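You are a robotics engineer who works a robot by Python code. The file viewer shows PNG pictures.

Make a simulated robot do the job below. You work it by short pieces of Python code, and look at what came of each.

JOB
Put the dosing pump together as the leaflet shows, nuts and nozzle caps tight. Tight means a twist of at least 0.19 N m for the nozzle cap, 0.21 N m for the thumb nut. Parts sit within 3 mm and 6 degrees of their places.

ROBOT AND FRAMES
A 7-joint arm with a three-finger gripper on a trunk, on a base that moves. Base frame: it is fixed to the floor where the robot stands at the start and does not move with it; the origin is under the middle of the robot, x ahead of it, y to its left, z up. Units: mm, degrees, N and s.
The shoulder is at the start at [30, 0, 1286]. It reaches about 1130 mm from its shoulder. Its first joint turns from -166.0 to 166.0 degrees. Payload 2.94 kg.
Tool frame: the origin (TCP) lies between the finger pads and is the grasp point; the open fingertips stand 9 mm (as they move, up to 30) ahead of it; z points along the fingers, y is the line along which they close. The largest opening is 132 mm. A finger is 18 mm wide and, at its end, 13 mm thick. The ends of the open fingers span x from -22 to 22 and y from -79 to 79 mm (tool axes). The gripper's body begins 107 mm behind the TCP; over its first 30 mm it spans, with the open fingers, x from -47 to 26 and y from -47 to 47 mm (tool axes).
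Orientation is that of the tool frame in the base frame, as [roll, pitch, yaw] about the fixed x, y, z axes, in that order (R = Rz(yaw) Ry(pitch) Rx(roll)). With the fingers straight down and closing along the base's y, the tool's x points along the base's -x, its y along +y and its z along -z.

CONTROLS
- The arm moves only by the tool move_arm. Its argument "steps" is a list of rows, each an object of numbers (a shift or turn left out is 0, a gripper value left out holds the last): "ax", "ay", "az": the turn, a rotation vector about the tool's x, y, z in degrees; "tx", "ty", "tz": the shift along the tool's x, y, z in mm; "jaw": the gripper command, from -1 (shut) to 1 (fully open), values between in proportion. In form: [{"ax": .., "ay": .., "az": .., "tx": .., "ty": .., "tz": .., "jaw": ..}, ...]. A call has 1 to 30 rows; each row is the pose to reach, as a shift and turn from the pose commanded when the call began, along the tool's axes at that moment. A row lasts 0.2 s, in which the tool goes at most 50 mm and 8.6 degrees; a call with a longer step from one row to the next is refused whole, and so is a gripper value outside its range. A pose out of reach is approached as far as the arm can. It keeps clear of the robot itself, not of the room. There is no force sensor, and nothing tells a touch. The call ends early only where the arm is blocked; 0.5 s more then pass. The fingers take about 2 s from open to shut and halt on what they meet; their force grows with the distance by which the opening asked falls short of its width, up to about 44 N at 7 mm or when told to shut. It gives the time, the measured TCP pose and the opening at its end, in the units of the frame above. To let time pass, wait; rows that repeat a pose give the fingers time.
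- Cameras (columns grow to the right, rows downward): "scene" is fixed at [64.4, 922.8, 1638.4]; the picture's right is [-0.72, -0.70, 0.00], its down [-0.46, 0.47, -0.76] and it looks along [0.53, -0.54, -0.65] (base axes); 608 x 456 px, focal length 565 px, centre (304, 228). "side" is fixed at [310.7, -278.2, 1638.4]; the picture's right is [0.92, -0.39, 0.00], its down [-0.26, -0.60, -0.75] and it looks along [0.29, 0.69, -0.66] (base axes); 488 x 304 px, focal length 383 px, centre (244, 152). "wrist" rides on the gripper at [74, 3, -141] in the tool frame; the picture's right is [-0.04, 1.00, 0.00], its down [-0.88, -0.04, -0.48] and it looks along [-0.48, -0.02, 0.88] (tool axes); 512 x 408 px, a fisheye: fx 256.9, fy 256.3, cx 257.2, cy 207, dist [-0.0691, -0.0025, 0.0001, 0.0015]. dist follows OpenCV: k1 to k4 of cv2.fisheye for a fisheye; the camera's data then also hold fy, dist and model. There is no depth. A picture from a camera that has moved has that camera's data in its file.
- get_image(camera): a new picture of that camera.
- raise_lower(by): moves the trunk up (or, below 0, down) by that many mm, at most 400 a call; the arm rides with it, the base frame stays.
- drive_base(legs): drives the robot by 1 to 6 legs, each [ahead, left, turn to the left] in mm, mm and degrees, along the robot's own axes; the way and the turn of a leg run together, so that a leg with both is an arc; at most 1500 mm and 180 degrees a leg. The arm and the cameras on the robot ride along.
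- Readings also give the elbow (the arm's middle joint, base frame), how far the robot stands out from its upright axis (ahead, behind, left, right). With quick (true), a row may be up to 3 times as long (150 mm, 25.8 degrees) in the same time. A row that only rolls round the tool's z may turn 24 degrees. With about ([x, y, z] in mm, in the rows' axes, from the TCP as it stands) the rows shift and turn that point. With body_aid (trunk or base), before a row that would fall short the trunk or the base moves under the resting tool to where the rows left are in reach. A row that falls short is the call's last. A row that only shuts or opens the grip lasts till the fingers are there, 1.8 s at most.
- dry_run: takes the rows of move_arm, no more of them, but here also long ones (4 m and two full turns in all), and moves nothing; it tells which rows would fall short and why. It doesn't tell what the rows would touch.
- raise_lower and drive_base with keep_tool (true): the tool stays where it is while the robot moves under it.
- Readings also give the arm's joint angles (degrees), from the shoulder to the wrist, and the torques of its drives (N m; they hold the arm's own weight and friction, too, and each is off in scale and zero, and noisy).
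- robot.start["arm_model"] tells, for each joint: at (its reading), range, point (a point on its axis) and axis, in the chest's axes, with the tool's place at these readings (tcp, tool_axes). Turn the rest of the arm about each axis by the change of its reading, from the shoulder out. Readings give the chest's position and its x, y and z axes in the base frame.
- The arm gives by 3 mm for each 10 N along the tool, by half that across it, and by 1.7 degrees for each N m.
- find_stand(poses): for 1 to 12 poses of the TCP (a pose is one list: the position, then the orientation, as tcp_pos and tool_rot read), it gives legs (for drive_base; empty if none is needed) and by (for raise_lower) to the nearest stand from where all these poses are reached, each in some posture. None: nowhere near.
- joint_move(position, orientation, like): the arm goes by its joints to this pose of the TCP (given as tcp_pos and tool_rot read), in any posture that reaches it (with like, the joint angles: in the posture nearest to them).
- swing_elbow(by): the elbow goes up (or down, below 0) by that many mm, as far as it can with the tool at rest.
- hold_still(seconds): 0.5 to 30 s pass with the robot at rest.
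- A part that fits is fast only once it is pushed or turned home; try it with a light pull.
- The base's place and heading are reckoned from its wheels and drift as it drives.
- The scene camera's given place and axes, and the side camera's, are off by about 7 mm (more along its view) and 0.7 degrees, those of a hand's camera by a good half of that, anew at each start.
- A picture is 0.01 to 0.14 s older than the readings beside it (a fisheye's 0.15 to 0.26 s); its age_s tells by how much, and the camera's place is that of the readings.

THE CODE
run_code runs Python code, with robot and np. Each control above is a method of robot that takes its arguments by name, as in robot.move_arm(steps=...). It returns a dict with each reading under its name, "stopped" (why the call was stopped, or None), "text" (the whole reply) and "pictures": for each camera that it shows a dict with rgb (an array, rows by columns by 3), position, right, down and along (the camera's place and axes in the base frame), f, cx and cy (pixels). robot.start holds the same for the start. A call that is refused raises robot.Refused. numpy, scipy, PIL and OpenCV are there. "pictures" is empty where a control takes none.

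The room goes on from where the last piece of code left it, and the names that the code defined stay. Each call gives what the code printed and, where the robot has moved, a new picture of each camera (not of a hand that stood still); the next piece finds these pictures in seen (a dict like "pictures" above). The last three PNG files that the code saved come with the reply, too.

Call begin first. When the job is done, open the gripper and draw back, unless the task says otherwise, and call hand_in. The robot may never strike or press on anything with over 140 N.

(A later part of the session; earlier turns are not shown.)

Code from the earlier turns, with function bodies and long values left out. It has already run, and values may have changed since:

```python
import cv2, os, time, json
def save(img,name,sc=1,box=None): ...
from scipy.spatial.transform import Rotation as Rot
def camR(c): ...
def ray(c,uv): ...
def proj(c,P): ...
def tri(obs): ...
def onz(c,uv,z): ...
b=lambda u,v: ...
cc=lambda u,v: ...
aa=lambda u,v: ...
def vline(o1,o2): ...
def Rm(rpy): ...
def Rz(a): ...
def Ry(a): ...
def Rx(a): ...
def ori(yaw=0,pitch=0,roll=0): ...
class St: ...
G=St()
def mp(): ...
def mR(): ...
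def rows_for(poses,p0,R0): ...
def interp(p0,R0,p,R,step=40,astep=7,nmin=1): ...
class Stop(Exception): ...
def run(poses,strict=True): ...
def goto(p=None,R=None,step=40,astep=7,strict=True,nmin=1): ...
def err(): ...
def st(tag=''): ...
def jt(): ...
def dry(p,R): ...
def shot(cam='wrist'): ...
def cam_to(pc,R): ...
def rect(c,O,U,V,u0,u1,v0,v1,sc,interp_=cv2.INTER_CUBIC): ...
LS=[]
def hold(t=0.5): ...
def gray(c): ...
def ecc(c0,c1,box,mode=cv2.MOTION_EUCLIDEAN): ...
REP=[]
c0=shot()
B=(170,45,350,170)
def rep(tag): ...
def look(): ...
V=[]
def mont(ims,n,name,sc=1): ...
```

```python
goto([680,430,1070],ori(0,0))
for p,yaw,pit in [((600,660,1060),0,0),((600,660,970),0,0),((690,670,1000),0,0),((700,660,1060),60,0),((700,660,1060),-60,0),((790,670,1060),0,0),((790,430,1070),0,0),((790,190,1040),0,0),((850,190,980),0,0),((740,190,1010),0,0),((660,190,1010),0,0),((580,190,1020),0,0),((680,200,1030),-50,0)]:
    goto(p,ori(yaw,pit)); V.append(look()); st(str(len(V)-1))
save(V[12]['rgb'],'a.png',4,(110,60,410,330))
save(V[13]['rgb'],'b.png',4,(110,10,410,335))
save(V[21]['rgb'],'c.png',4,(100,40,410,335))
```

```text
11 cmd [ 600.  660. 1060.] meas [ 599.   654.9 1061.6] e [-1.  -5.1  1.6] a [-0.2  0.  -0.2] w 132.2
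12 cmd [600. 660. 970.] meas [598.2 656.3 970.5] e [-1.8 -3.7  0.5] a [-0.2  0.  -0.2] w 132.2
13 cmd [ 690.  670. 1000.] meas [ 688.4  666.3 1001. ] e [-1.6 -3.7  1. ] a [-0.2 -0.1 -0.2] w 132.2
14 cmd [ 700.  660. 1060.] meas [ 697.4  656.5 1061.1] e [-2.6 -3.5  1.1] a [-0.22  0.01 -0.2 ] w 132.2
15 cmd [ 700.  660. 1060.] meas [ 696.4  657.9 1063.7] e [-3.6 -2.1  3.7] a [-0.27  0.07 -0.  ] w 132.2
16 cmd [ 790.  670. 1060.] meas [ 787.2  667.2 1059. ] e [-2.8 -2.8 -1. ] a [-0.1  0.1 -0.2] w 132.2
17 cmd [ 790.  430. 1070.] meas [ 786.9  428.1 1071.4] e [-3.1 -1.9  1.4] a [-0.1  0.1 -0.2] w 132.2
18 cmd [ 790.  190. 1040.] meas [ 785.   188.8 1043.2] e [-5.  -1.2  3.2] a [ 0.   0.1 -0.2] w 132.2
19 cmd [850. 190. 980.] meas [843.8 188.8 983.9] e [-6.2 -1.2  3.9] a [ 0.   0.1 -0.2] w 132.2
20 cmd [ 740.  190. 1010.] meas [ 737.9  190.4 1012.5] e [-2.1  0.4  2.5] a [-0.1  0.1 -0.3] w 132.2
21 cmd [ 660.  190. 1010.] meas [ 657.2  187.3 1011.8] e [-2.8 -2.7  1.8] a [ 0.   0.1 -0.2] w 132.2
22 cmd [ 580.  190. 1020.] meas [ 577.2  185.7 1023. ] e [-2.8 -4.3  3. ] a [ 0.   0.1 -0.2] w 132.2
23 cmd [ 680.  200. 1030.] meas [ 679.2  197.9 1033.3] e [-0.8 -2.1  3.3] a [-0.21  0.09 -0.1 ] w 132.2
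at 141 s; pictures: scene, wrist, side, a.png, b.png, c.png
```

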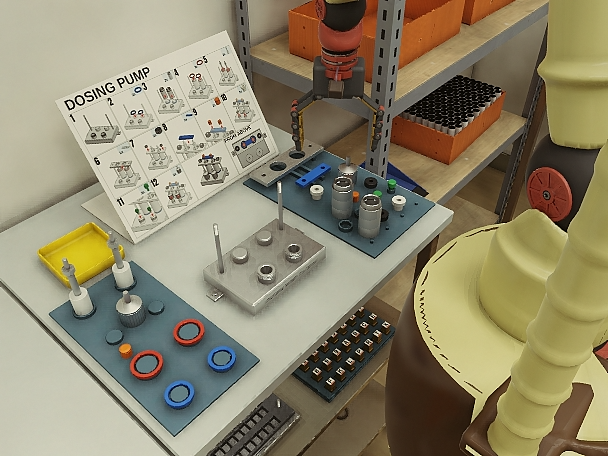

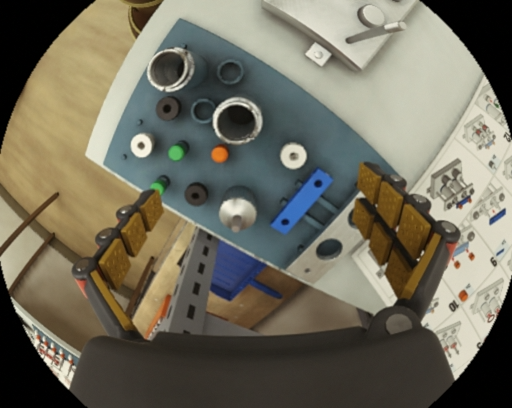

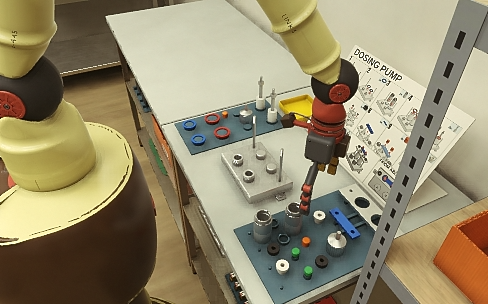

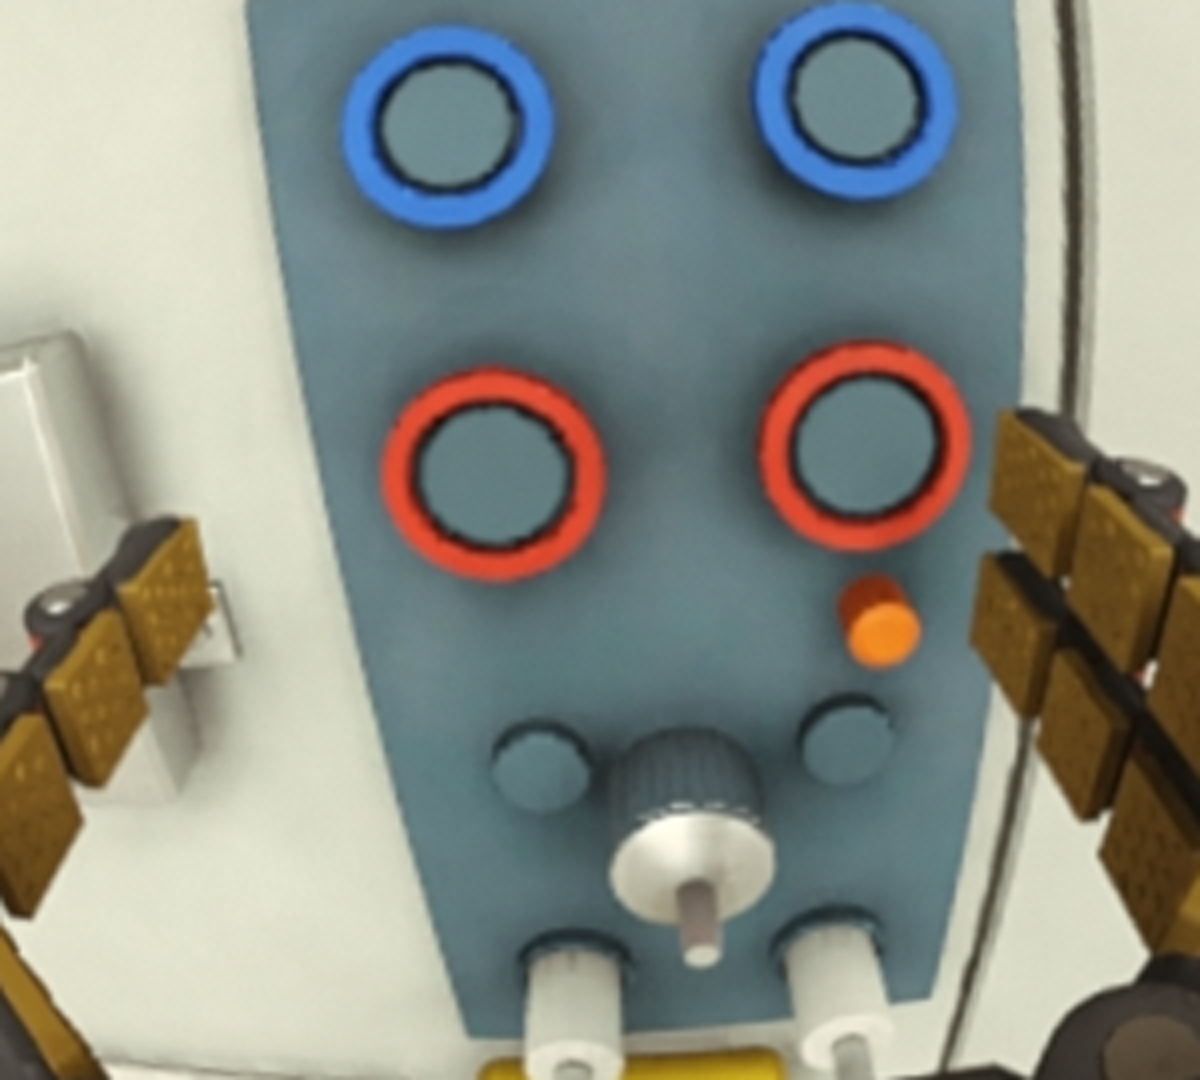

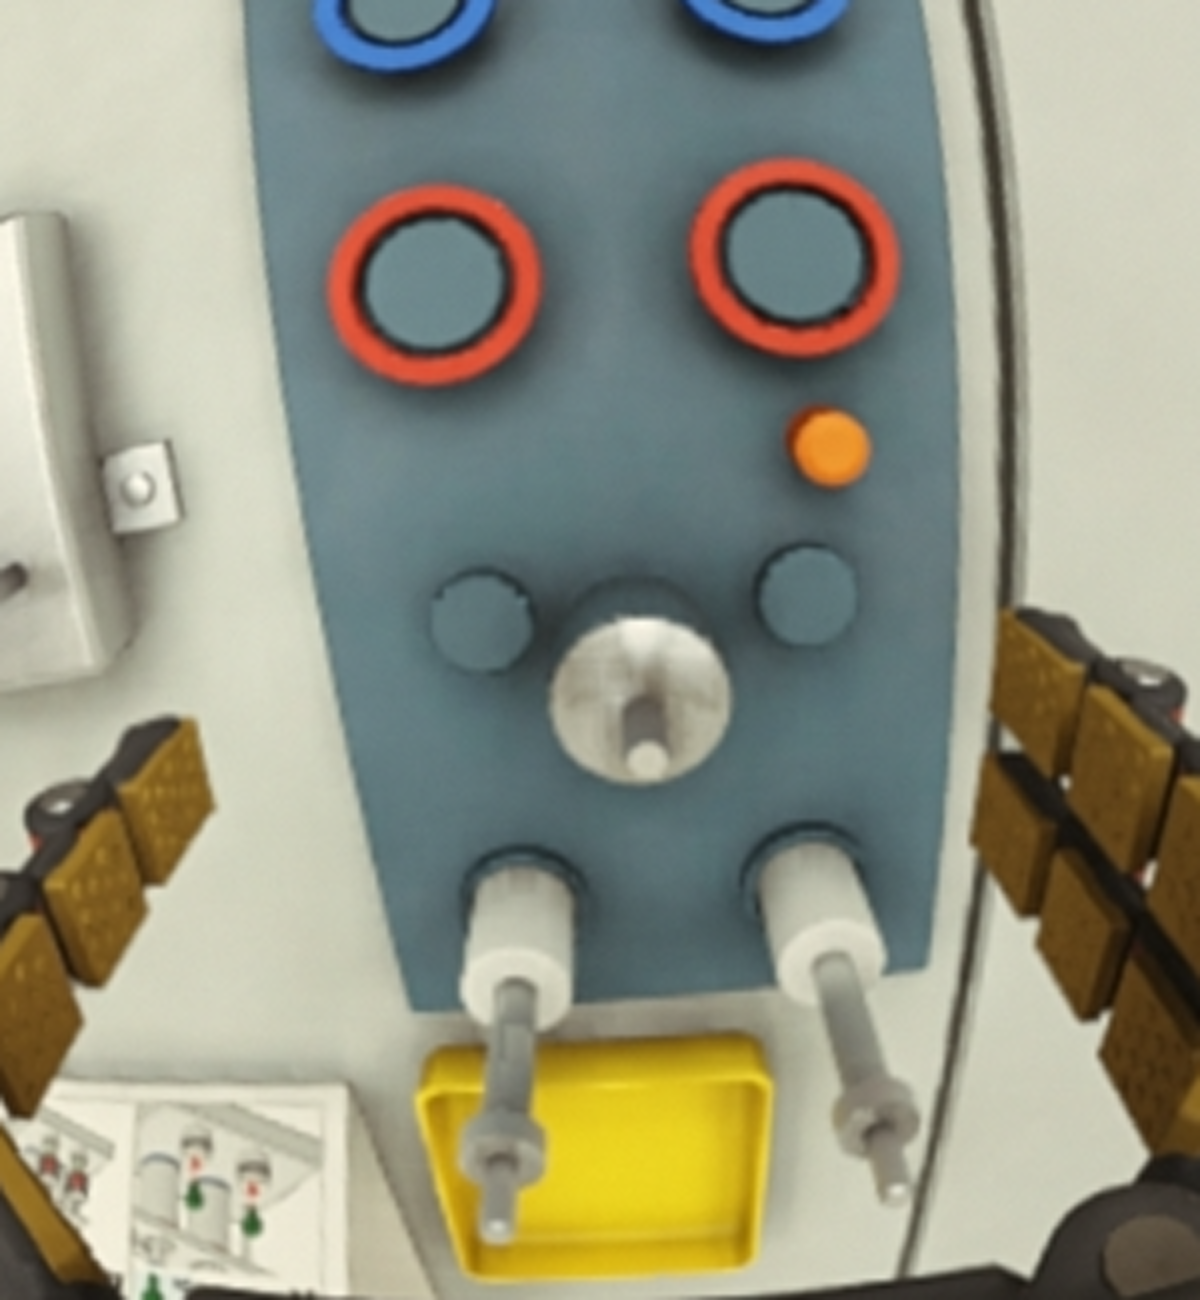

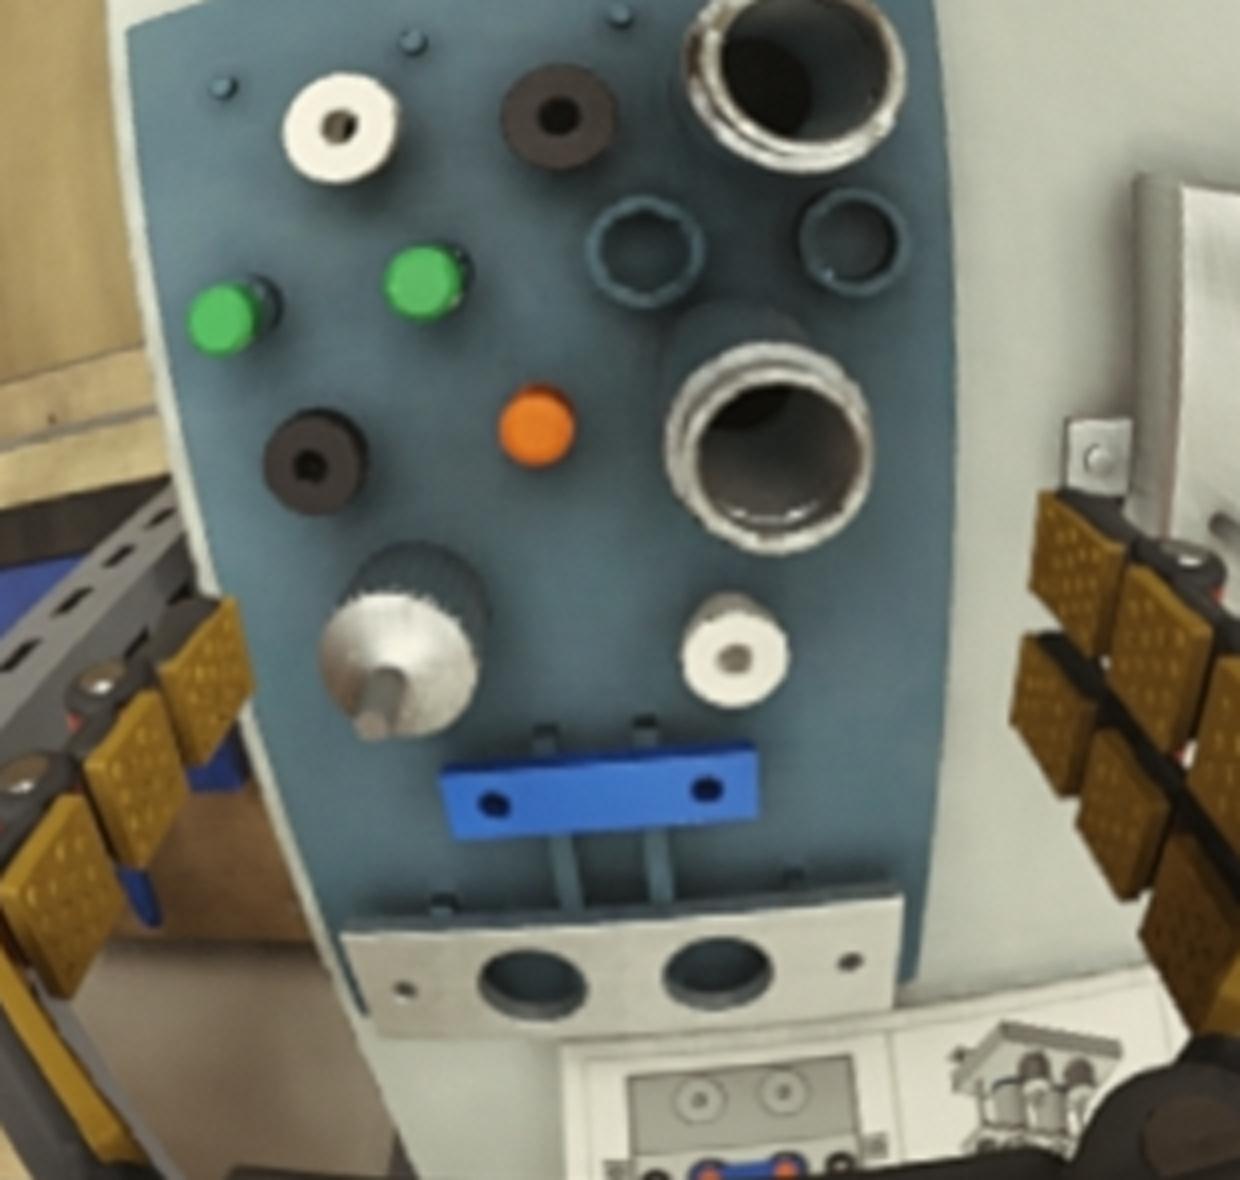

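```python
import pickle
ALL=V+LS
pickle.dump(ALL,open('views.pkl','wb'))
# nominal hand-eye
HR0=Rot.from_matrix(np.array([v['tR'].T@camR(v) for v in V])).mean().as_matrix(); Ht0=np.mean([v['tR'].T@(v['position']-v['tp']) for v in V],0); print(HR0,Ht0)
# gripper mask (open)
stack=np.array([v['rgb'] for v in V]).astype(np.float32)
M0=np.full((408,512),255,np.uint8)
cv2.fillPoly(M0,[np.array([(0,408),(60,408),(78,345),(95,333),(112,333),(70,275),(73,257),(92,252),(95,230),(115,220),(116,206),(150,186),(163,187),(168,214),(133,268),(135,285),(125,295),(148,333),(160,329),(365,324),(372,312),(390,302),(382,280),(349,222),(353,195),(356,160),(376,158),(410,174),(436,198),(438,215),(464,225),(463,245),(427,315),(428,325),(442,333),(460,390),(512,408)],np.int32)],0)
yy,xx=np.mgrid[:408,:512]; CIRC=(np.hypot(xx-257,yy-207)<250); M0[~CIRC]=0
sift=cv2.SIFT_create(contrastThreshold=0.02)
def rays(c,uv):
    x=(uv[:,0]-c['cx'])/c['f']; y=(uv[:,1]-c['cy'])/c['fy']; rd=np.maximum(np.hypot(x,y),1e-9); th=rd.copy(); k=c['dist']
    for i in range(8):
        th=th-(th*(1+k[0]*th**2+k[1]*th**4+k[2]*th**6+k[3]*th**8)-rd)/(1+3*k[0]*th**2+5*k[1]*th**4+7*k[2]*th**6+9*k[3]*th**8)
    return np.stack([np.sin(th)*x/rd,np.sin(th)*y/rd,np.cos(th)],1)@camR(c).T
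F=[]
for v in ALL:
    g=cv2.cvtColor(v['rgb'],cv2.COLOR_RGB2GRAY); kp,de=sift.detectAndCompute(g,cv2.erode(M0,np.ones((9,9),np.uint8)))
    ok=[i for i,k in enumerate(kp) if k.size<14]
    uv=np.array([kp[i].pt for i in ok])-0.25; de=de[ok]; de=np.sqrt(de/de.sum(1,keepdims=True))
    F.append((uv,de,rays(v,uv)))
print([len(f[0]) for f in F])
par={}
def find(a):
    while par.setdefault(a,a)!=a: a=par[a]
    return a
nm=0
for i in range(len(ALL)):
    for j in range(i+1,len(ALL)):
        bb=ALL[j]['position']-ALL[i]['position']
        if np.linalg.norm(bb)<20: continue
        D=2-2*F[i][1]@F[j][1].T
        n=np.cross(bb,F[i][2]); n/=np.linalg.norm(n,axis=1,keepdims=True)
        E=np.abs(n@F[j][2].T); D2=np.where(E<0.025,D,9)
        o=np.argsort(D2,1); a=np.arange(len(D2))
        good=(D2[a,o[:,0]]<0.12)&(D2[a,o[:,0]]<0.5*D2[a,o[:,1]])&(np.argmin(D2,0)[o[:,0]]==a)
        for k in a[good]:
            P_,rr=tri([(ALL[i],F[i][0][k]),(ALL[j],F[j][0][o[k,0]])])
            if 450<P_[0]<1100 and 0<P_[1]<800 and 860<P_[2]<1170:
                par[find((i,k))]=find((j,o[k,0])); nm+=1
tr={}
for a in list(par): tr.setdefault(find(a),[]).append(a)
TR_=[t for t in tr.values() if len(t)>=3 and len(set(a[0] for a in t))==len(t)]
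print(nm,len(TR_),np.bincount([a[0] for t in TR_ for a in t]))
```

```text
[[-0.04 -0.88 -0.48]
 [ 1.   -0.04 -0.02]
 [-0.   -0.48  0.88]] [  73.3     3.01 -140.67]
[809, 635, 920, 825, 845, 764, 841, 950, 679, 915, 490, 565, 381, 516, 601, 494, 525, 972, 686, 657, 603, 635, 529, 712, 1356, 1359, 1233, 903, 851, 1004]
17009 1069 [299 144 276 260 313 161 234 389 184 339  65  91  32  82 164  96  80 389 168 147 136  48  12 148 357 387 313 220 259 240]
at 141 s; pictures: none, as the robot has not moved
```

```python
from scipy.sparse import lil_matrix, csr_matrix, coo_matrix
import scipy.sparse.linalg as spl
KW={k:V[0][k] for k in ('f','fy','cx','cy','dist','model')}
def fish(q):
    r=np.maximum(np.hypot(q[...,0],q[...,1]),1e-9); th=np.arctan2(r,q[...,2]); k=KW['dist']
    td=th*(1+k[0]*th**2+k[1]*th**4+k[2]*th**6+k[3]*th**8)
    return np.stack([KW['cx']+KW['f']*td*q[...,0]/r,KW['cy']+KW['fy']*td*q[...,1]/r],-1)
PT=[];OB=[]
for t in TR_:
    P_,rr=tri([(ALL[i],F[i][0][k]) for i,k in t])
    if rr.max()<8:
        for i,k in t: OB.append((i,len(PT),*F[i][0][k]))
        PT.append(P_)
PT=np.array(PT);OB=np.array(OB); oi=OB[:,0].astype(int); oj=OB[:,1].astype(int); nv=len(ALL)
TP=np.array([v['tp'] for v in ALL]); TRm=np.array([v['tR'] for v in ALL])
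def rv(a): return Rot.from_rotvec(a,degrees=True).as_matrix()
def cams(he,dv):
    Rt=rv(dv[:,3:])@TRm; pt=TP+dv[:,:3]
    return pt+Rt@(Ht0+he[:3]), Rt@(rv(he[3:])@HR0)
def resid(he,dv,pt):
    pc,Rc=cams(he,dv); q=np.einsum('nij,ni->nj',Rc[oi],pt[oj]-pc[oi]); return fish(q)-OB[:,2:]
he=np.zeros(6);dv=np.zeros((nv,6));pt=PT.copy(); SIG=np.array([1.2,1.2,1.2,.12,.12,.12])
for it in range(25):
    r0=resid(he,dv,pt); n=len(r0); e=np.linalg.norm(r0,axis=1); s_=max(0.4,3*0.7**it); w=1/np.sqrt(1+(e/s_)**2)/0.4/ (1+(e/(3*s_))**2)
    rows=np.arange(2*n); I=[];Jc=[];Vv=[]
    for k in range(6):
        d=np.zeros(6);d[k]=1e-4
        I+=[rows,rows];Jc+=[np.full(2*n,k),np.repeat(6+6*oi+k,2)];Vv+=[((resid(he+d,dv,pt)-r0)/1e-4*w[:,None]).ravel(),((resid(he,dv+d,pt)-r0)/1e-4*w[:,None]).ravel()]
    for k in range(3):
        d=np.zeros(3);d[k]=1e-4
        I+=[rows];Jc+=[np.repeat(6+6*nv+3*oj+k,2)];Vv+=[((resid(he,dv,pt+d)-r0)/1e-4*w[:,None]).ravel()]
    N=6+6*nv+3*len(pt); J=coo_matrix((np.concatenate(Vv),(np.concatenate(I),np.concatenate(Jc))),shape=(2*n,N)).tocsr()
    pw=np.concatenate([1/np.array([4,4,4,.6,.6,.6])**2,np.tile(1/SIG**2,nv),np.full(3*len(pt),1e-4)]); x0=np.concatenate([he,dv.ravel(),(pt-PT).ravel()])
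    from scipy.sparse import diags
    dx=spl.spsolve((J.T@J+diags(pw)).tocsc(),-(J.T@(r0*w[:,None]).ravel())-pw*x0)
    he+=dx[:6];dv+=dx[6:6+6*nv].reshape(-1,6);pt+=dx[6+6*nv:].reshape(-1,3)
print('med',np.median(e),(e<1).mean(),'he',he); print(dv); print(dv.std(0))
```

```text
med 0.19279009057234628 0.9101837540786536 he [-1.27  0.57 -0.04 -0.03 -0.17  0.06]
[[ 0.81  0.55 -0.11  0.06 -0.14  0.01]
 [ 0.73  0.45  0.8   0.1  -0.07  0.04]
 [-0.75 -0.41 -0.15 -0.02 -0.03  0.04]
 [ 0.34  0.91 -0.06  0.09  0.   -0.04]
 [ 0.17  0.54  0.41  0.04  0.03 -0.02]
 [-0.36 -0.62 -0.47 -0.02  0.07 -0.03]
 [ 0.26  0.05  0.39 -0.03 -0.1   0.03]
 [-0.82  0.04  0.35 -0.12  0.16 -0.02]
 [ 0.43  0.23  0.08 -0.09 -0.    0.05]
 [-0.49  0.88 -0.02  0.08 -0.12 -0.01]
 [-0.53  0.47  0.08 -0.12  0.06  0.1 ]
 [ 0.4  -0.05  0.47  0.04 -0.01  0.02]
 [-0.6  -1.16  0.36  0.01  0.02  0.03]
 [-0.2  -0.86 -0.21  0.06  0.01 -0.04]
 [-0.19 -0.12  0.08 -0.01 -0.   -0.1 ]
 [ 1.01  0.25 -1.04  0.04 -0.12 -0.  ]
 [ 0.14  0.35  0.69  0.02 -0.03 -0.02]
 [ 0.06 -0.37  0.07  0.03 -0.01  0.02]
 [ 0.31 -0.9   0.52 -0.02 -0.02  0.02]
 [ 1.07 -0.36 -0.83 -0.02 -0.06 -0.01]
 [-0.51  0.67 -0.4  -0.   -0.02  0.05]
 [-0.19  0.37  0.17  0.   -0.01  0.02]
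 [ 0.76  0.03  0.28 -0.01 -0.01  0.01]
 [-0.41 -0.13 -0.07 -0.04 -0.05  0.04]
 [-2.45 -0.81  0.06  0.1   0.32 -0.  ]
 [ 1.11 -0.41 -0.36 -0.03 -0.03 -0.07]
 [ 0.33 -0.96  1.48 -0.03 -0.   -0.1 ]
 [-1.22 -0.07  0.02 -0.05  0.05 -0.01]
 [ 0.79 -0.21 -1.57  0.06  0.05 -0.  ]
 [-0.16  1.48 -1.21 -0.13 -0.    0.01]]
[0.75 0.61 0.6  0.06 0.08 0.04]
at 141 s; pictures: none, as the robot has not moved
```

```python
Ht=Ht0+he[:3]; HR=rv(he[3:])@HR0
def setpose(c,p,R):
    c['P']=np.array(p,float);c['R']=R; c['position']=c['P']+R@Ht; Rc=R@HR; c['right'],c['down'],c['along']=Rc[:,0],Rc[:,1],Rc[:,2]
for i,v in enumerate(ALL): setpose(v,TP[i]+dv[i,:3],rv(dv[i,3:])@TRm[i])
def ortho(c,z,x0,x1,y0,y1,sc,grid=20):
    # picture: up=+x, left=+y
    im=rect(c,np.array([x1,y1,z],float),np.array([0,-1.,0]),np.array([-1.,0,0]),0,y1-y0,0,x1-x0,sc).copy()
    if grid:
        for x in np.arange(np.ceil(x0/grid)*grid,x1,grid):
            v=int(round((x1-x)*sc)); cv2.putText(im,str(int(x)),(0,v+4),0,.4,(255,0,255),1)
            for y in np.arange(np.ceil(y0/grid)*grid,y1,grid):
                u=int(round((y1-y)*sc)); cv2.drawMarker(im,(u,v),(255,0,255),0,5)
        for y in np.arange(np.ceil(y0/grid)*grid,y1,grid):
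            cv2.putText(im,str(int(y)),(int(round((y1-y)*sc))-12,12),0,.4,(255,0,255),1)
    return im
# triangulate hand-picked points
p12=lambda u,v:(V[12],(110+u/4-.38,60+v/4-.38)); p13=lambda u,v:(V[13],(110+u/4-.38,10+v/4-.38)); p21=lambda u,v:(V[21],(100+u/4-.38,40+v/4-.38))
p8=lambda u,v:(V[8],(u/3-.33,v/3-.33)); p10=lambda u,v:(V[10],(110+u/4-.38,90+v/4-.38)); p23=lambda u,v:(V[23],(u,v))
for k,o in {'red1':[p12(494,475),p13(435,284)],'red2':[p12(865,446),p13(795,256)],'orL':[p12(884,636),p13(832,451)],'disc1':[p12(541,770),p13(481,624),p8(1345,325)],'disc2':[p12(849,743),p13(809,595)],
 'capLtip':[p12(702,951),p13(648,762)],'matLfar':[p12(468,1037),p13(412,1010)],'pist1':[p13(498,1230),p8(1502,713)],'rodR':[p8(248,220),p10(292,630)],'spigR':[p8(662,176),p10(534,550)],'spigL':[p8(921,159),p10(740,530)],
 'seat2':[p21(735,658),p8(175,423),p23(293,155)],'seat1':[p21(339,126),p23(141,145)],'nut1':[p21(558,116),p23(167,107)],'nut2':[p21(310,465),p23(196,194)],'gr1':[p21(421,284),p23(175,153)],'gr2':[p21(220,321),p23(157,189)],'orR':[p21(536,429),p23(219,155)],
 'yh1':[p21(707,789),p8(195,538),p23(318,183)],'yh2':[p21(493,804),p8(116,558),p23(283,221)],'bar2':[p21(778,456),p23(237,121)],'baseFR':[p8(460,323),p10(358,645)],'baseFL':[p8(1137,268),p10(928,595)],'ph':[p21(404,990),p8(126,713),p23(307,270)]}.items(): print(k,*tri(o))
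save(ortho(V[11],880,480,860,560,780,3),'a.png'); save(ortho(V[20],880,490,900,40,290,3),'b.png'); save(ortho(V[0],905,550,730,300,560,4),'c.png')
```

```text
red1 [612.7  632.78 894.87] [0.01 0.01]
red2 [608.67 718.39 894.81] [0.13 0.13]
orL [657.82 725.95 899.13] [0.22 0.22]
disc1 [701.89 637.16 891.66] [0.74 0.46 0.48]
disc2 [698.32 722.61 889.67] [0.18 0.18]
capLtip [715.85 676.97 947.41] [0.13 0.13]
matLfar [839.63 598.19 882.33] [0.05 0.05]
pist1 [ 792.27  641.4  1010.58] [0.42 0.42]
rodR [ 677.15  357.47 1022.98] [0.03 0.03]
spigR [675.22 403.42 921.49] [0.01 0.01]
spigL [672.16 467.45 916.92] [0.14 0.14]
seat2 [715.47 214.24 907.92] [0.46 0.05 0.45]
seat1 [566.67 122.25 906.07] [0.16 0.16]
nut1 [569.96 175.23 898.27] [0.45 0.45]
nut2 [657.34 101.65 894.28] [0.73 0.73]
gr1 [609.34 141.74 915.11] [0.06 0.06]
gr2 [612.14  87.46 910.77] [0.07 0.07]
orR [651.18 164.55 903.09] [0.56 0.56]
yh1 [761.85 206.33 903.94] [0.24 0.29 0.3 ]
yh2 [764.01 141.54 903.11] [0.8  0.47 1.2 ]
bar2 [642.9  217.74 961.54] [0.01 0.01]
baseFR [707.35 341.82 909.2 ] [0.03 0.03]
baseFL [697.47 531.06 911.85] [0.52 0.52]
ph [844.65  99.41 905.68] [0.46 0.07 0.46]
at 141 s; pictures: a.png, b.png, c.png
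```

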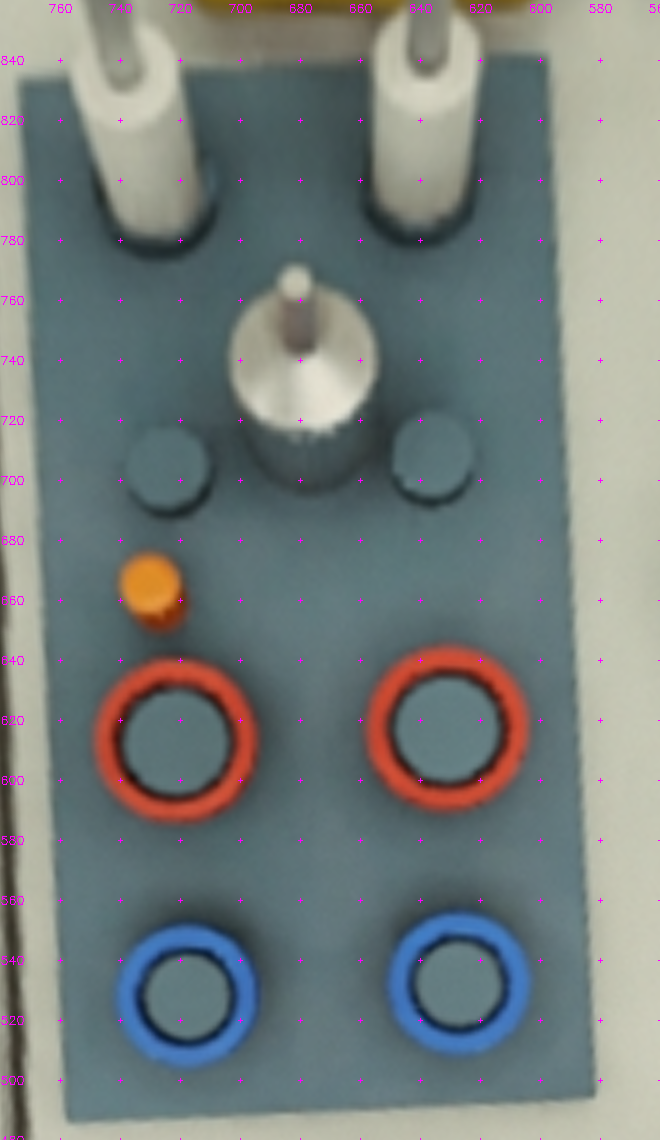

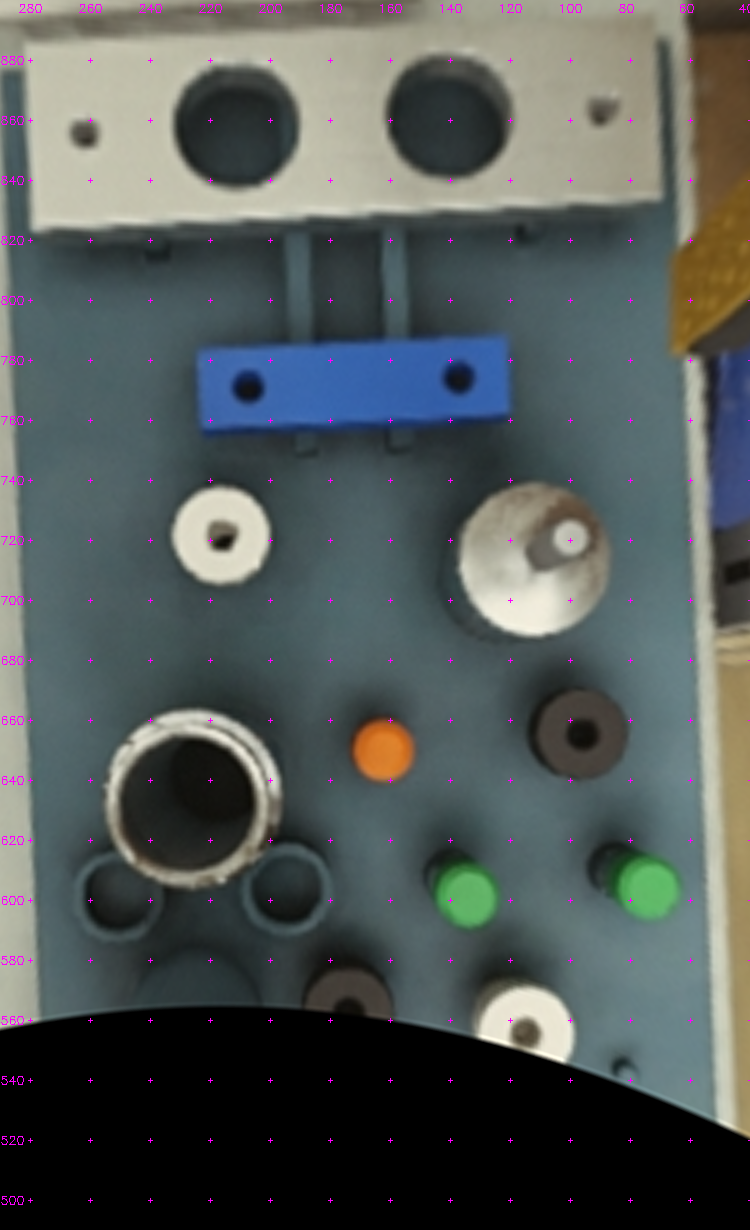

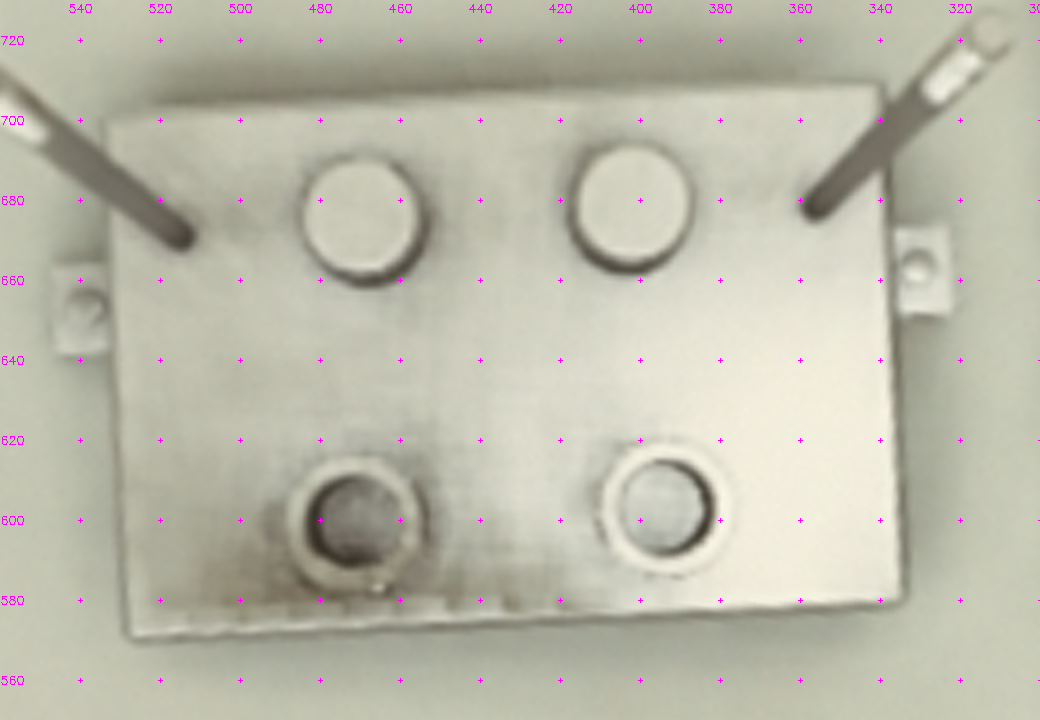

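```python
def jaw(j,n=1):
    return run([(G.p,G.R,float(j))]*n)
goto([680,430,1100],ori(0)); goto([600,820,1060],ori(0))
JW=[]
for j in (1,0.6,0.2,0,-0.2,-0.3,-0.4,-0.5,-0.6,-0.7,-0.8,-0.9,-1):
    jaw(j); c=look(); c['j']=j; JW.append(c); print(j,c['w'])
mont([JW[i]['rgb'][130:350,130:400] for i in (2,4,6,8,10,12)],3,'a.png',2)
save(JW[6]['rgb'],'b.png',5,(150,130,370,350))
save(JW[0]['rgb'],'c.png',4,(100,130,440,350))
```

```text
1 132.2
0.6 105.9
0.2 79.0
0 66.1
-0.2 52.8
-0.3 46.0
-0.4 40.1
-0.5 32.9
-0.6 26.0
-0.7 19.5
-0.8 12.8
-0.9 6.8
-1 0.0
at 172 s; pictures: scene, wrist, side, a.png, b.png, c.png
```

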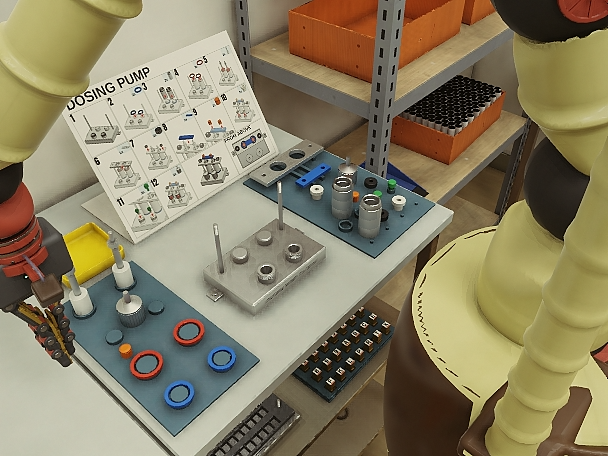

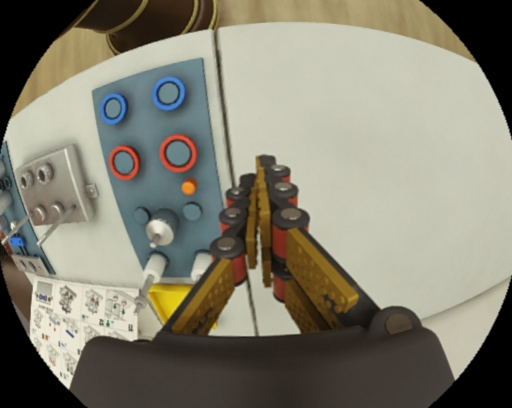

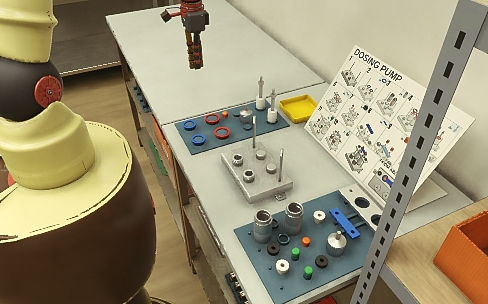

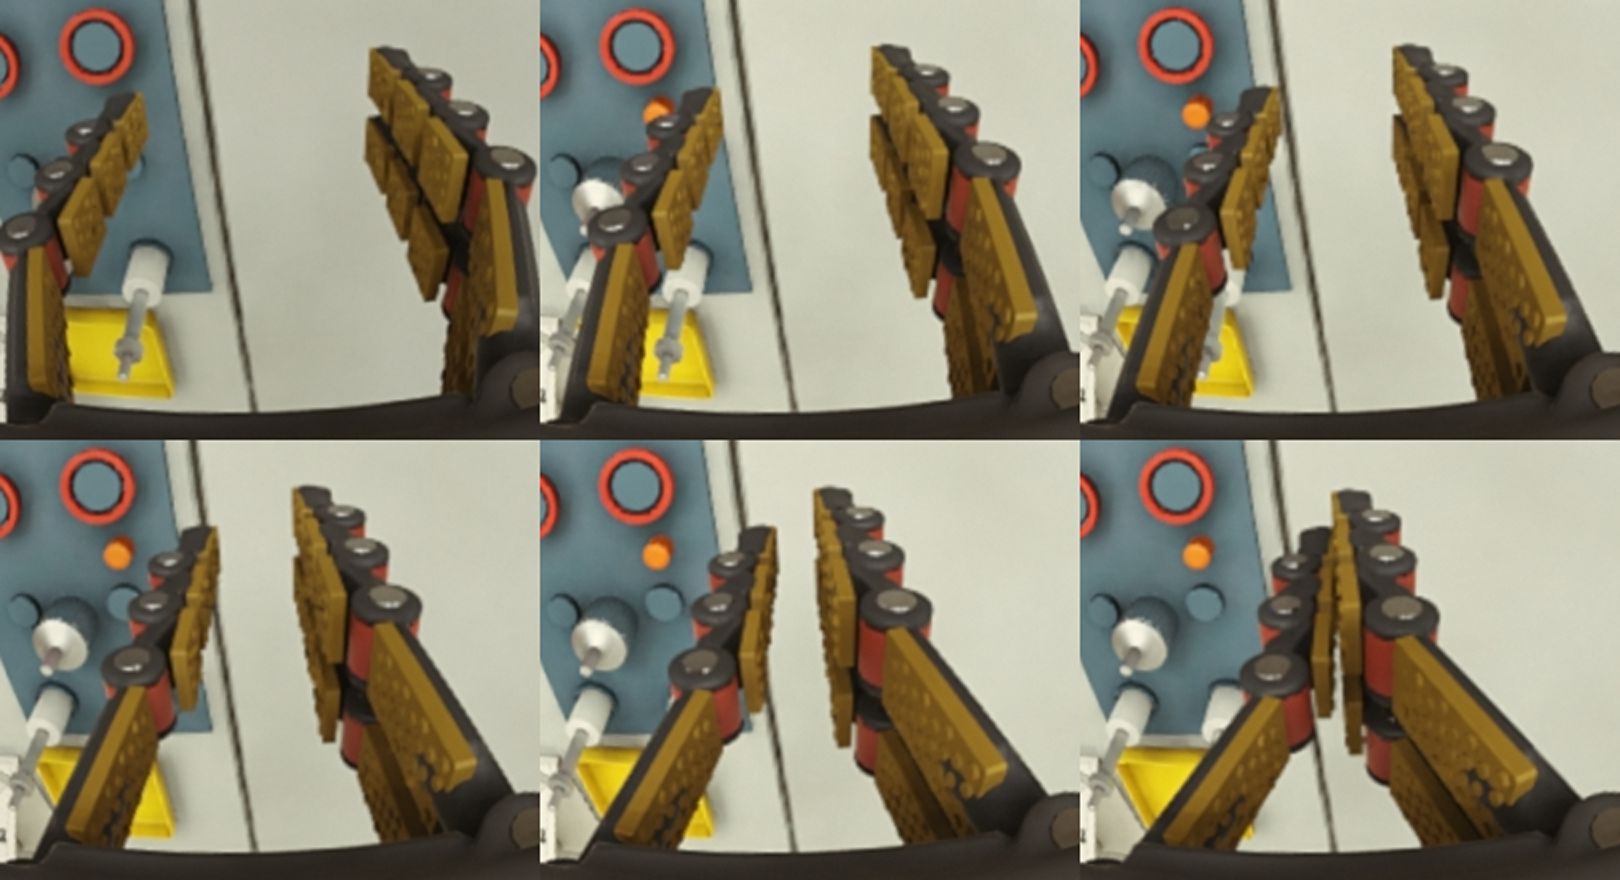

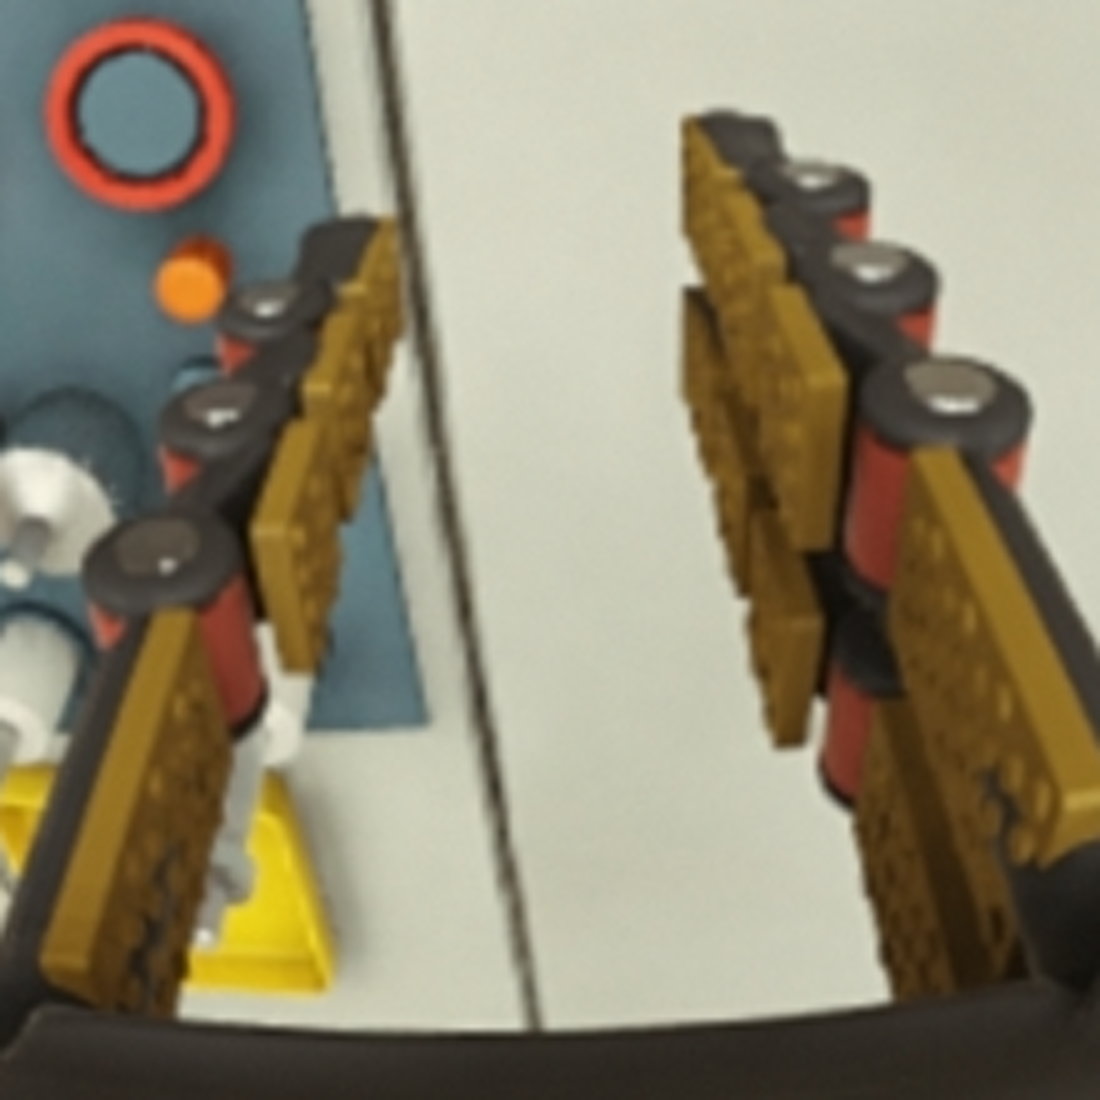

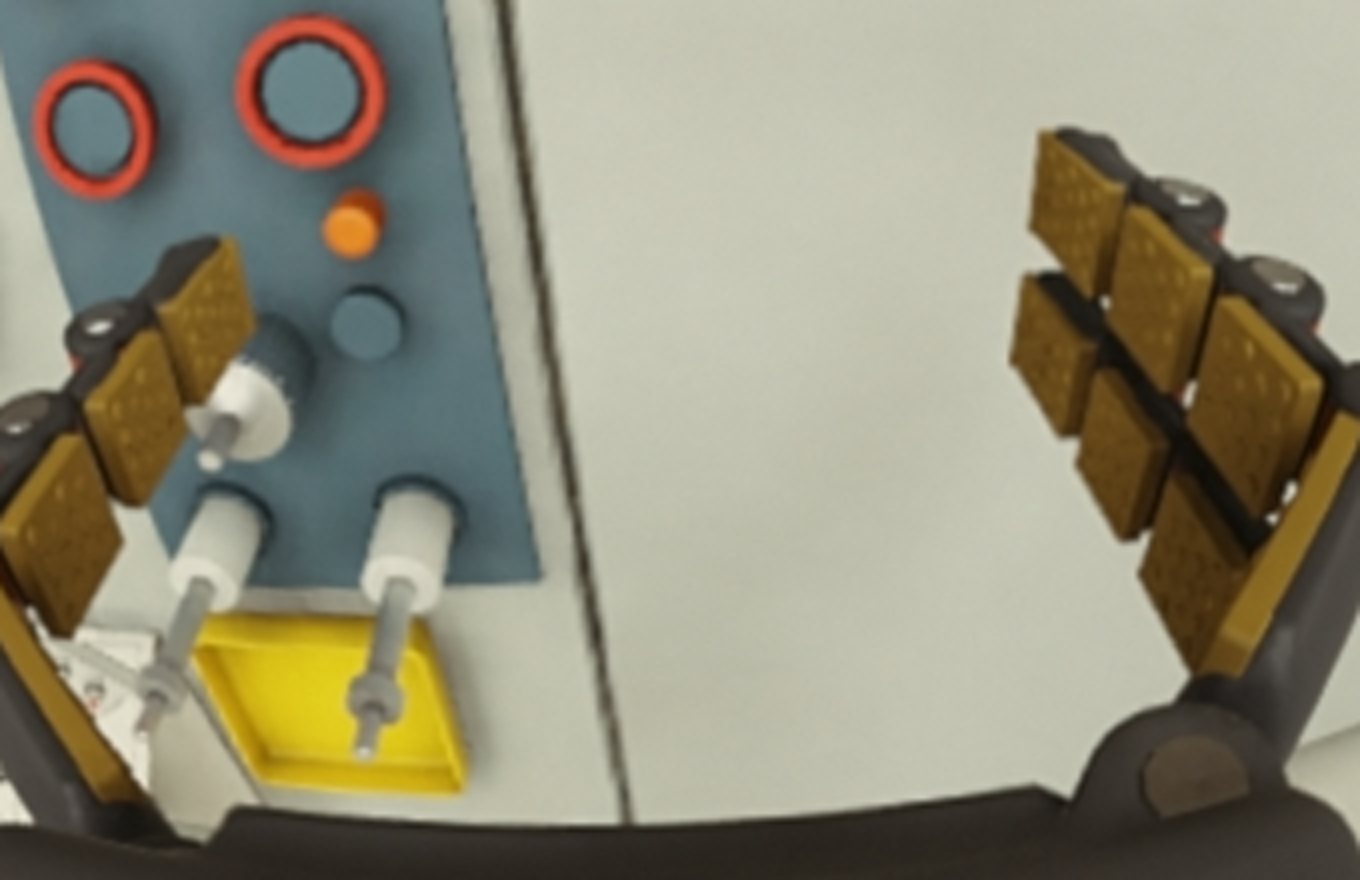

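```python
def toolcam(c):
    d=dict(c); setpose(d,np.zeros(3),np.eye(3)); return d
TC=toolcam(JW[0])
def onplane(c,uv,ax,val):
    o,d=ray(c,uv); return o+d*(val-o[ax])/d[ax]
f4=lambda u,v:(100+u/4-.38,130+v/4-.38); f5=lambda u,v:(150+u/5-.4,130+v/5-.4)
print('open, y plane')
for n,uv,y in [('A tip +x',(1038,131),66),('A tip -x',(1030,228),66),('B tip +x',(1021,276),66),('B tip -x',(1010,358),66),('S tip +x',(235,238),-66),('S tip -x',(257,326),-66),('A d end',(1107,196),66),('S d end',(178,315),-66),('A 3 end',(1302,393),66),('S 3 end',(16,540),-66),('S 3 end-x',(70,636),-66)]:
    print(n,onplane(TC,f4(*uv),1,y))
print('w40')
for n,uv,y,x in [('A tip +x',(682,120),20,22),('A tip -x',(683,228),20,4),('B tip +x',(683,291),20,-4),('B tip -x',(684,392),20,-22),('S tip +x',(400,217),-20,9),('S tip -x',(403,324),-20,-9),('A 3 end',(811,380),20,22),('S 3 end',(278,535),-20,9)]:
    print(n,onplane(TC,f5(*uv),1,y),onplane(TC,f5(*uv),0,x))
# tip track
for c in JW:
    im=c['rgb'].astype(float); m=(im[...,0]-im[...,2]>45)&(im[...,0]<170)&(im[...,1]>0.62*im[...,0]); m[:140]=0; m[:,:250]=0; m[200:]=0
    v=np.where(m.any(1))[0][0]; u=np.where(m[v+2])[0][0]; print(c['j'],c['w'],u,v,onplane(TC,(u-.5,v-.5),0,22))
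```

```text
open, y plane
A tip +x [22.42 66.    4.21]
A tip -x [ 5.99 66.    3.07]
B tip +x [-3.39 66.    4.22]
B tip -x [-19.13  66.     3.59]
S tip +x [  7.78 -66.     8.11]
S tip -x [ -9.83 -66.     8.96]
A d end [ 22.58  66.   -23.02]
S d end [  7.54 -66.   -18.48]
A 3 end [ 23.84  66.   -74.25]
S 3 end [  8.87 -66.   -71.7 ]
S 3 end-x [ -6.98 -66.   -70.83]
w40
A tip +x [24.72 20.   15.88] [22.   20.94 24.87]
A tip -x [10.04 20.   15.19] [ 4.   21.6  30.37]
B tip +x [ 1.01 20.   15.01] [-4.   21.16 26.  ]
B tip -x [-13.14  20.    12.64] [-22.    21.71  28.61]
S tip +x [  4.17 -20.    39.18] [  9.   -18.32  26.37]
S tip -x [ -9.87 -20.    31.03] [ -9.   -19.75  29.22]
A 3 end [ 31.65  20.   -67.05] [ 22.    23.93 -49.45]
S 3 end [ 13.74 -20.   -57.04] [  9.   -21.92 -50.24]
1 132.2 359 162 [22.   66.76  7.16]
0.6 105.9 336 157 [22.   53.66 17.27]
0.2 79.0 315 154 [22.   40.52 24.14]
0 66.1 305 154 [22.   33.56 24.34]
-0.2 52.8 296 153 [22.   27.74 27.04]
-0.3 46.0 290 153 [22.   23.62 27.32]
-0.4 40.1 286 153 [22.   20.88 27.53]
-0.5 32.9 281 153 [22.   17.47 27.84]
-0.6 26.0 276 154 [22.   13.9  25.77]
-0.7 19.5 272 154 [22.   11.21 26.07]
-0.8 12.8 267 155 [22.    7.76 24.12]
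-0.9 6.8 262 155 [22.    4.42 24.56]
-1 0.0 256 156 [22.    0.41 22.81]
at 172 s; pictures: none, as the robot has not moved
```

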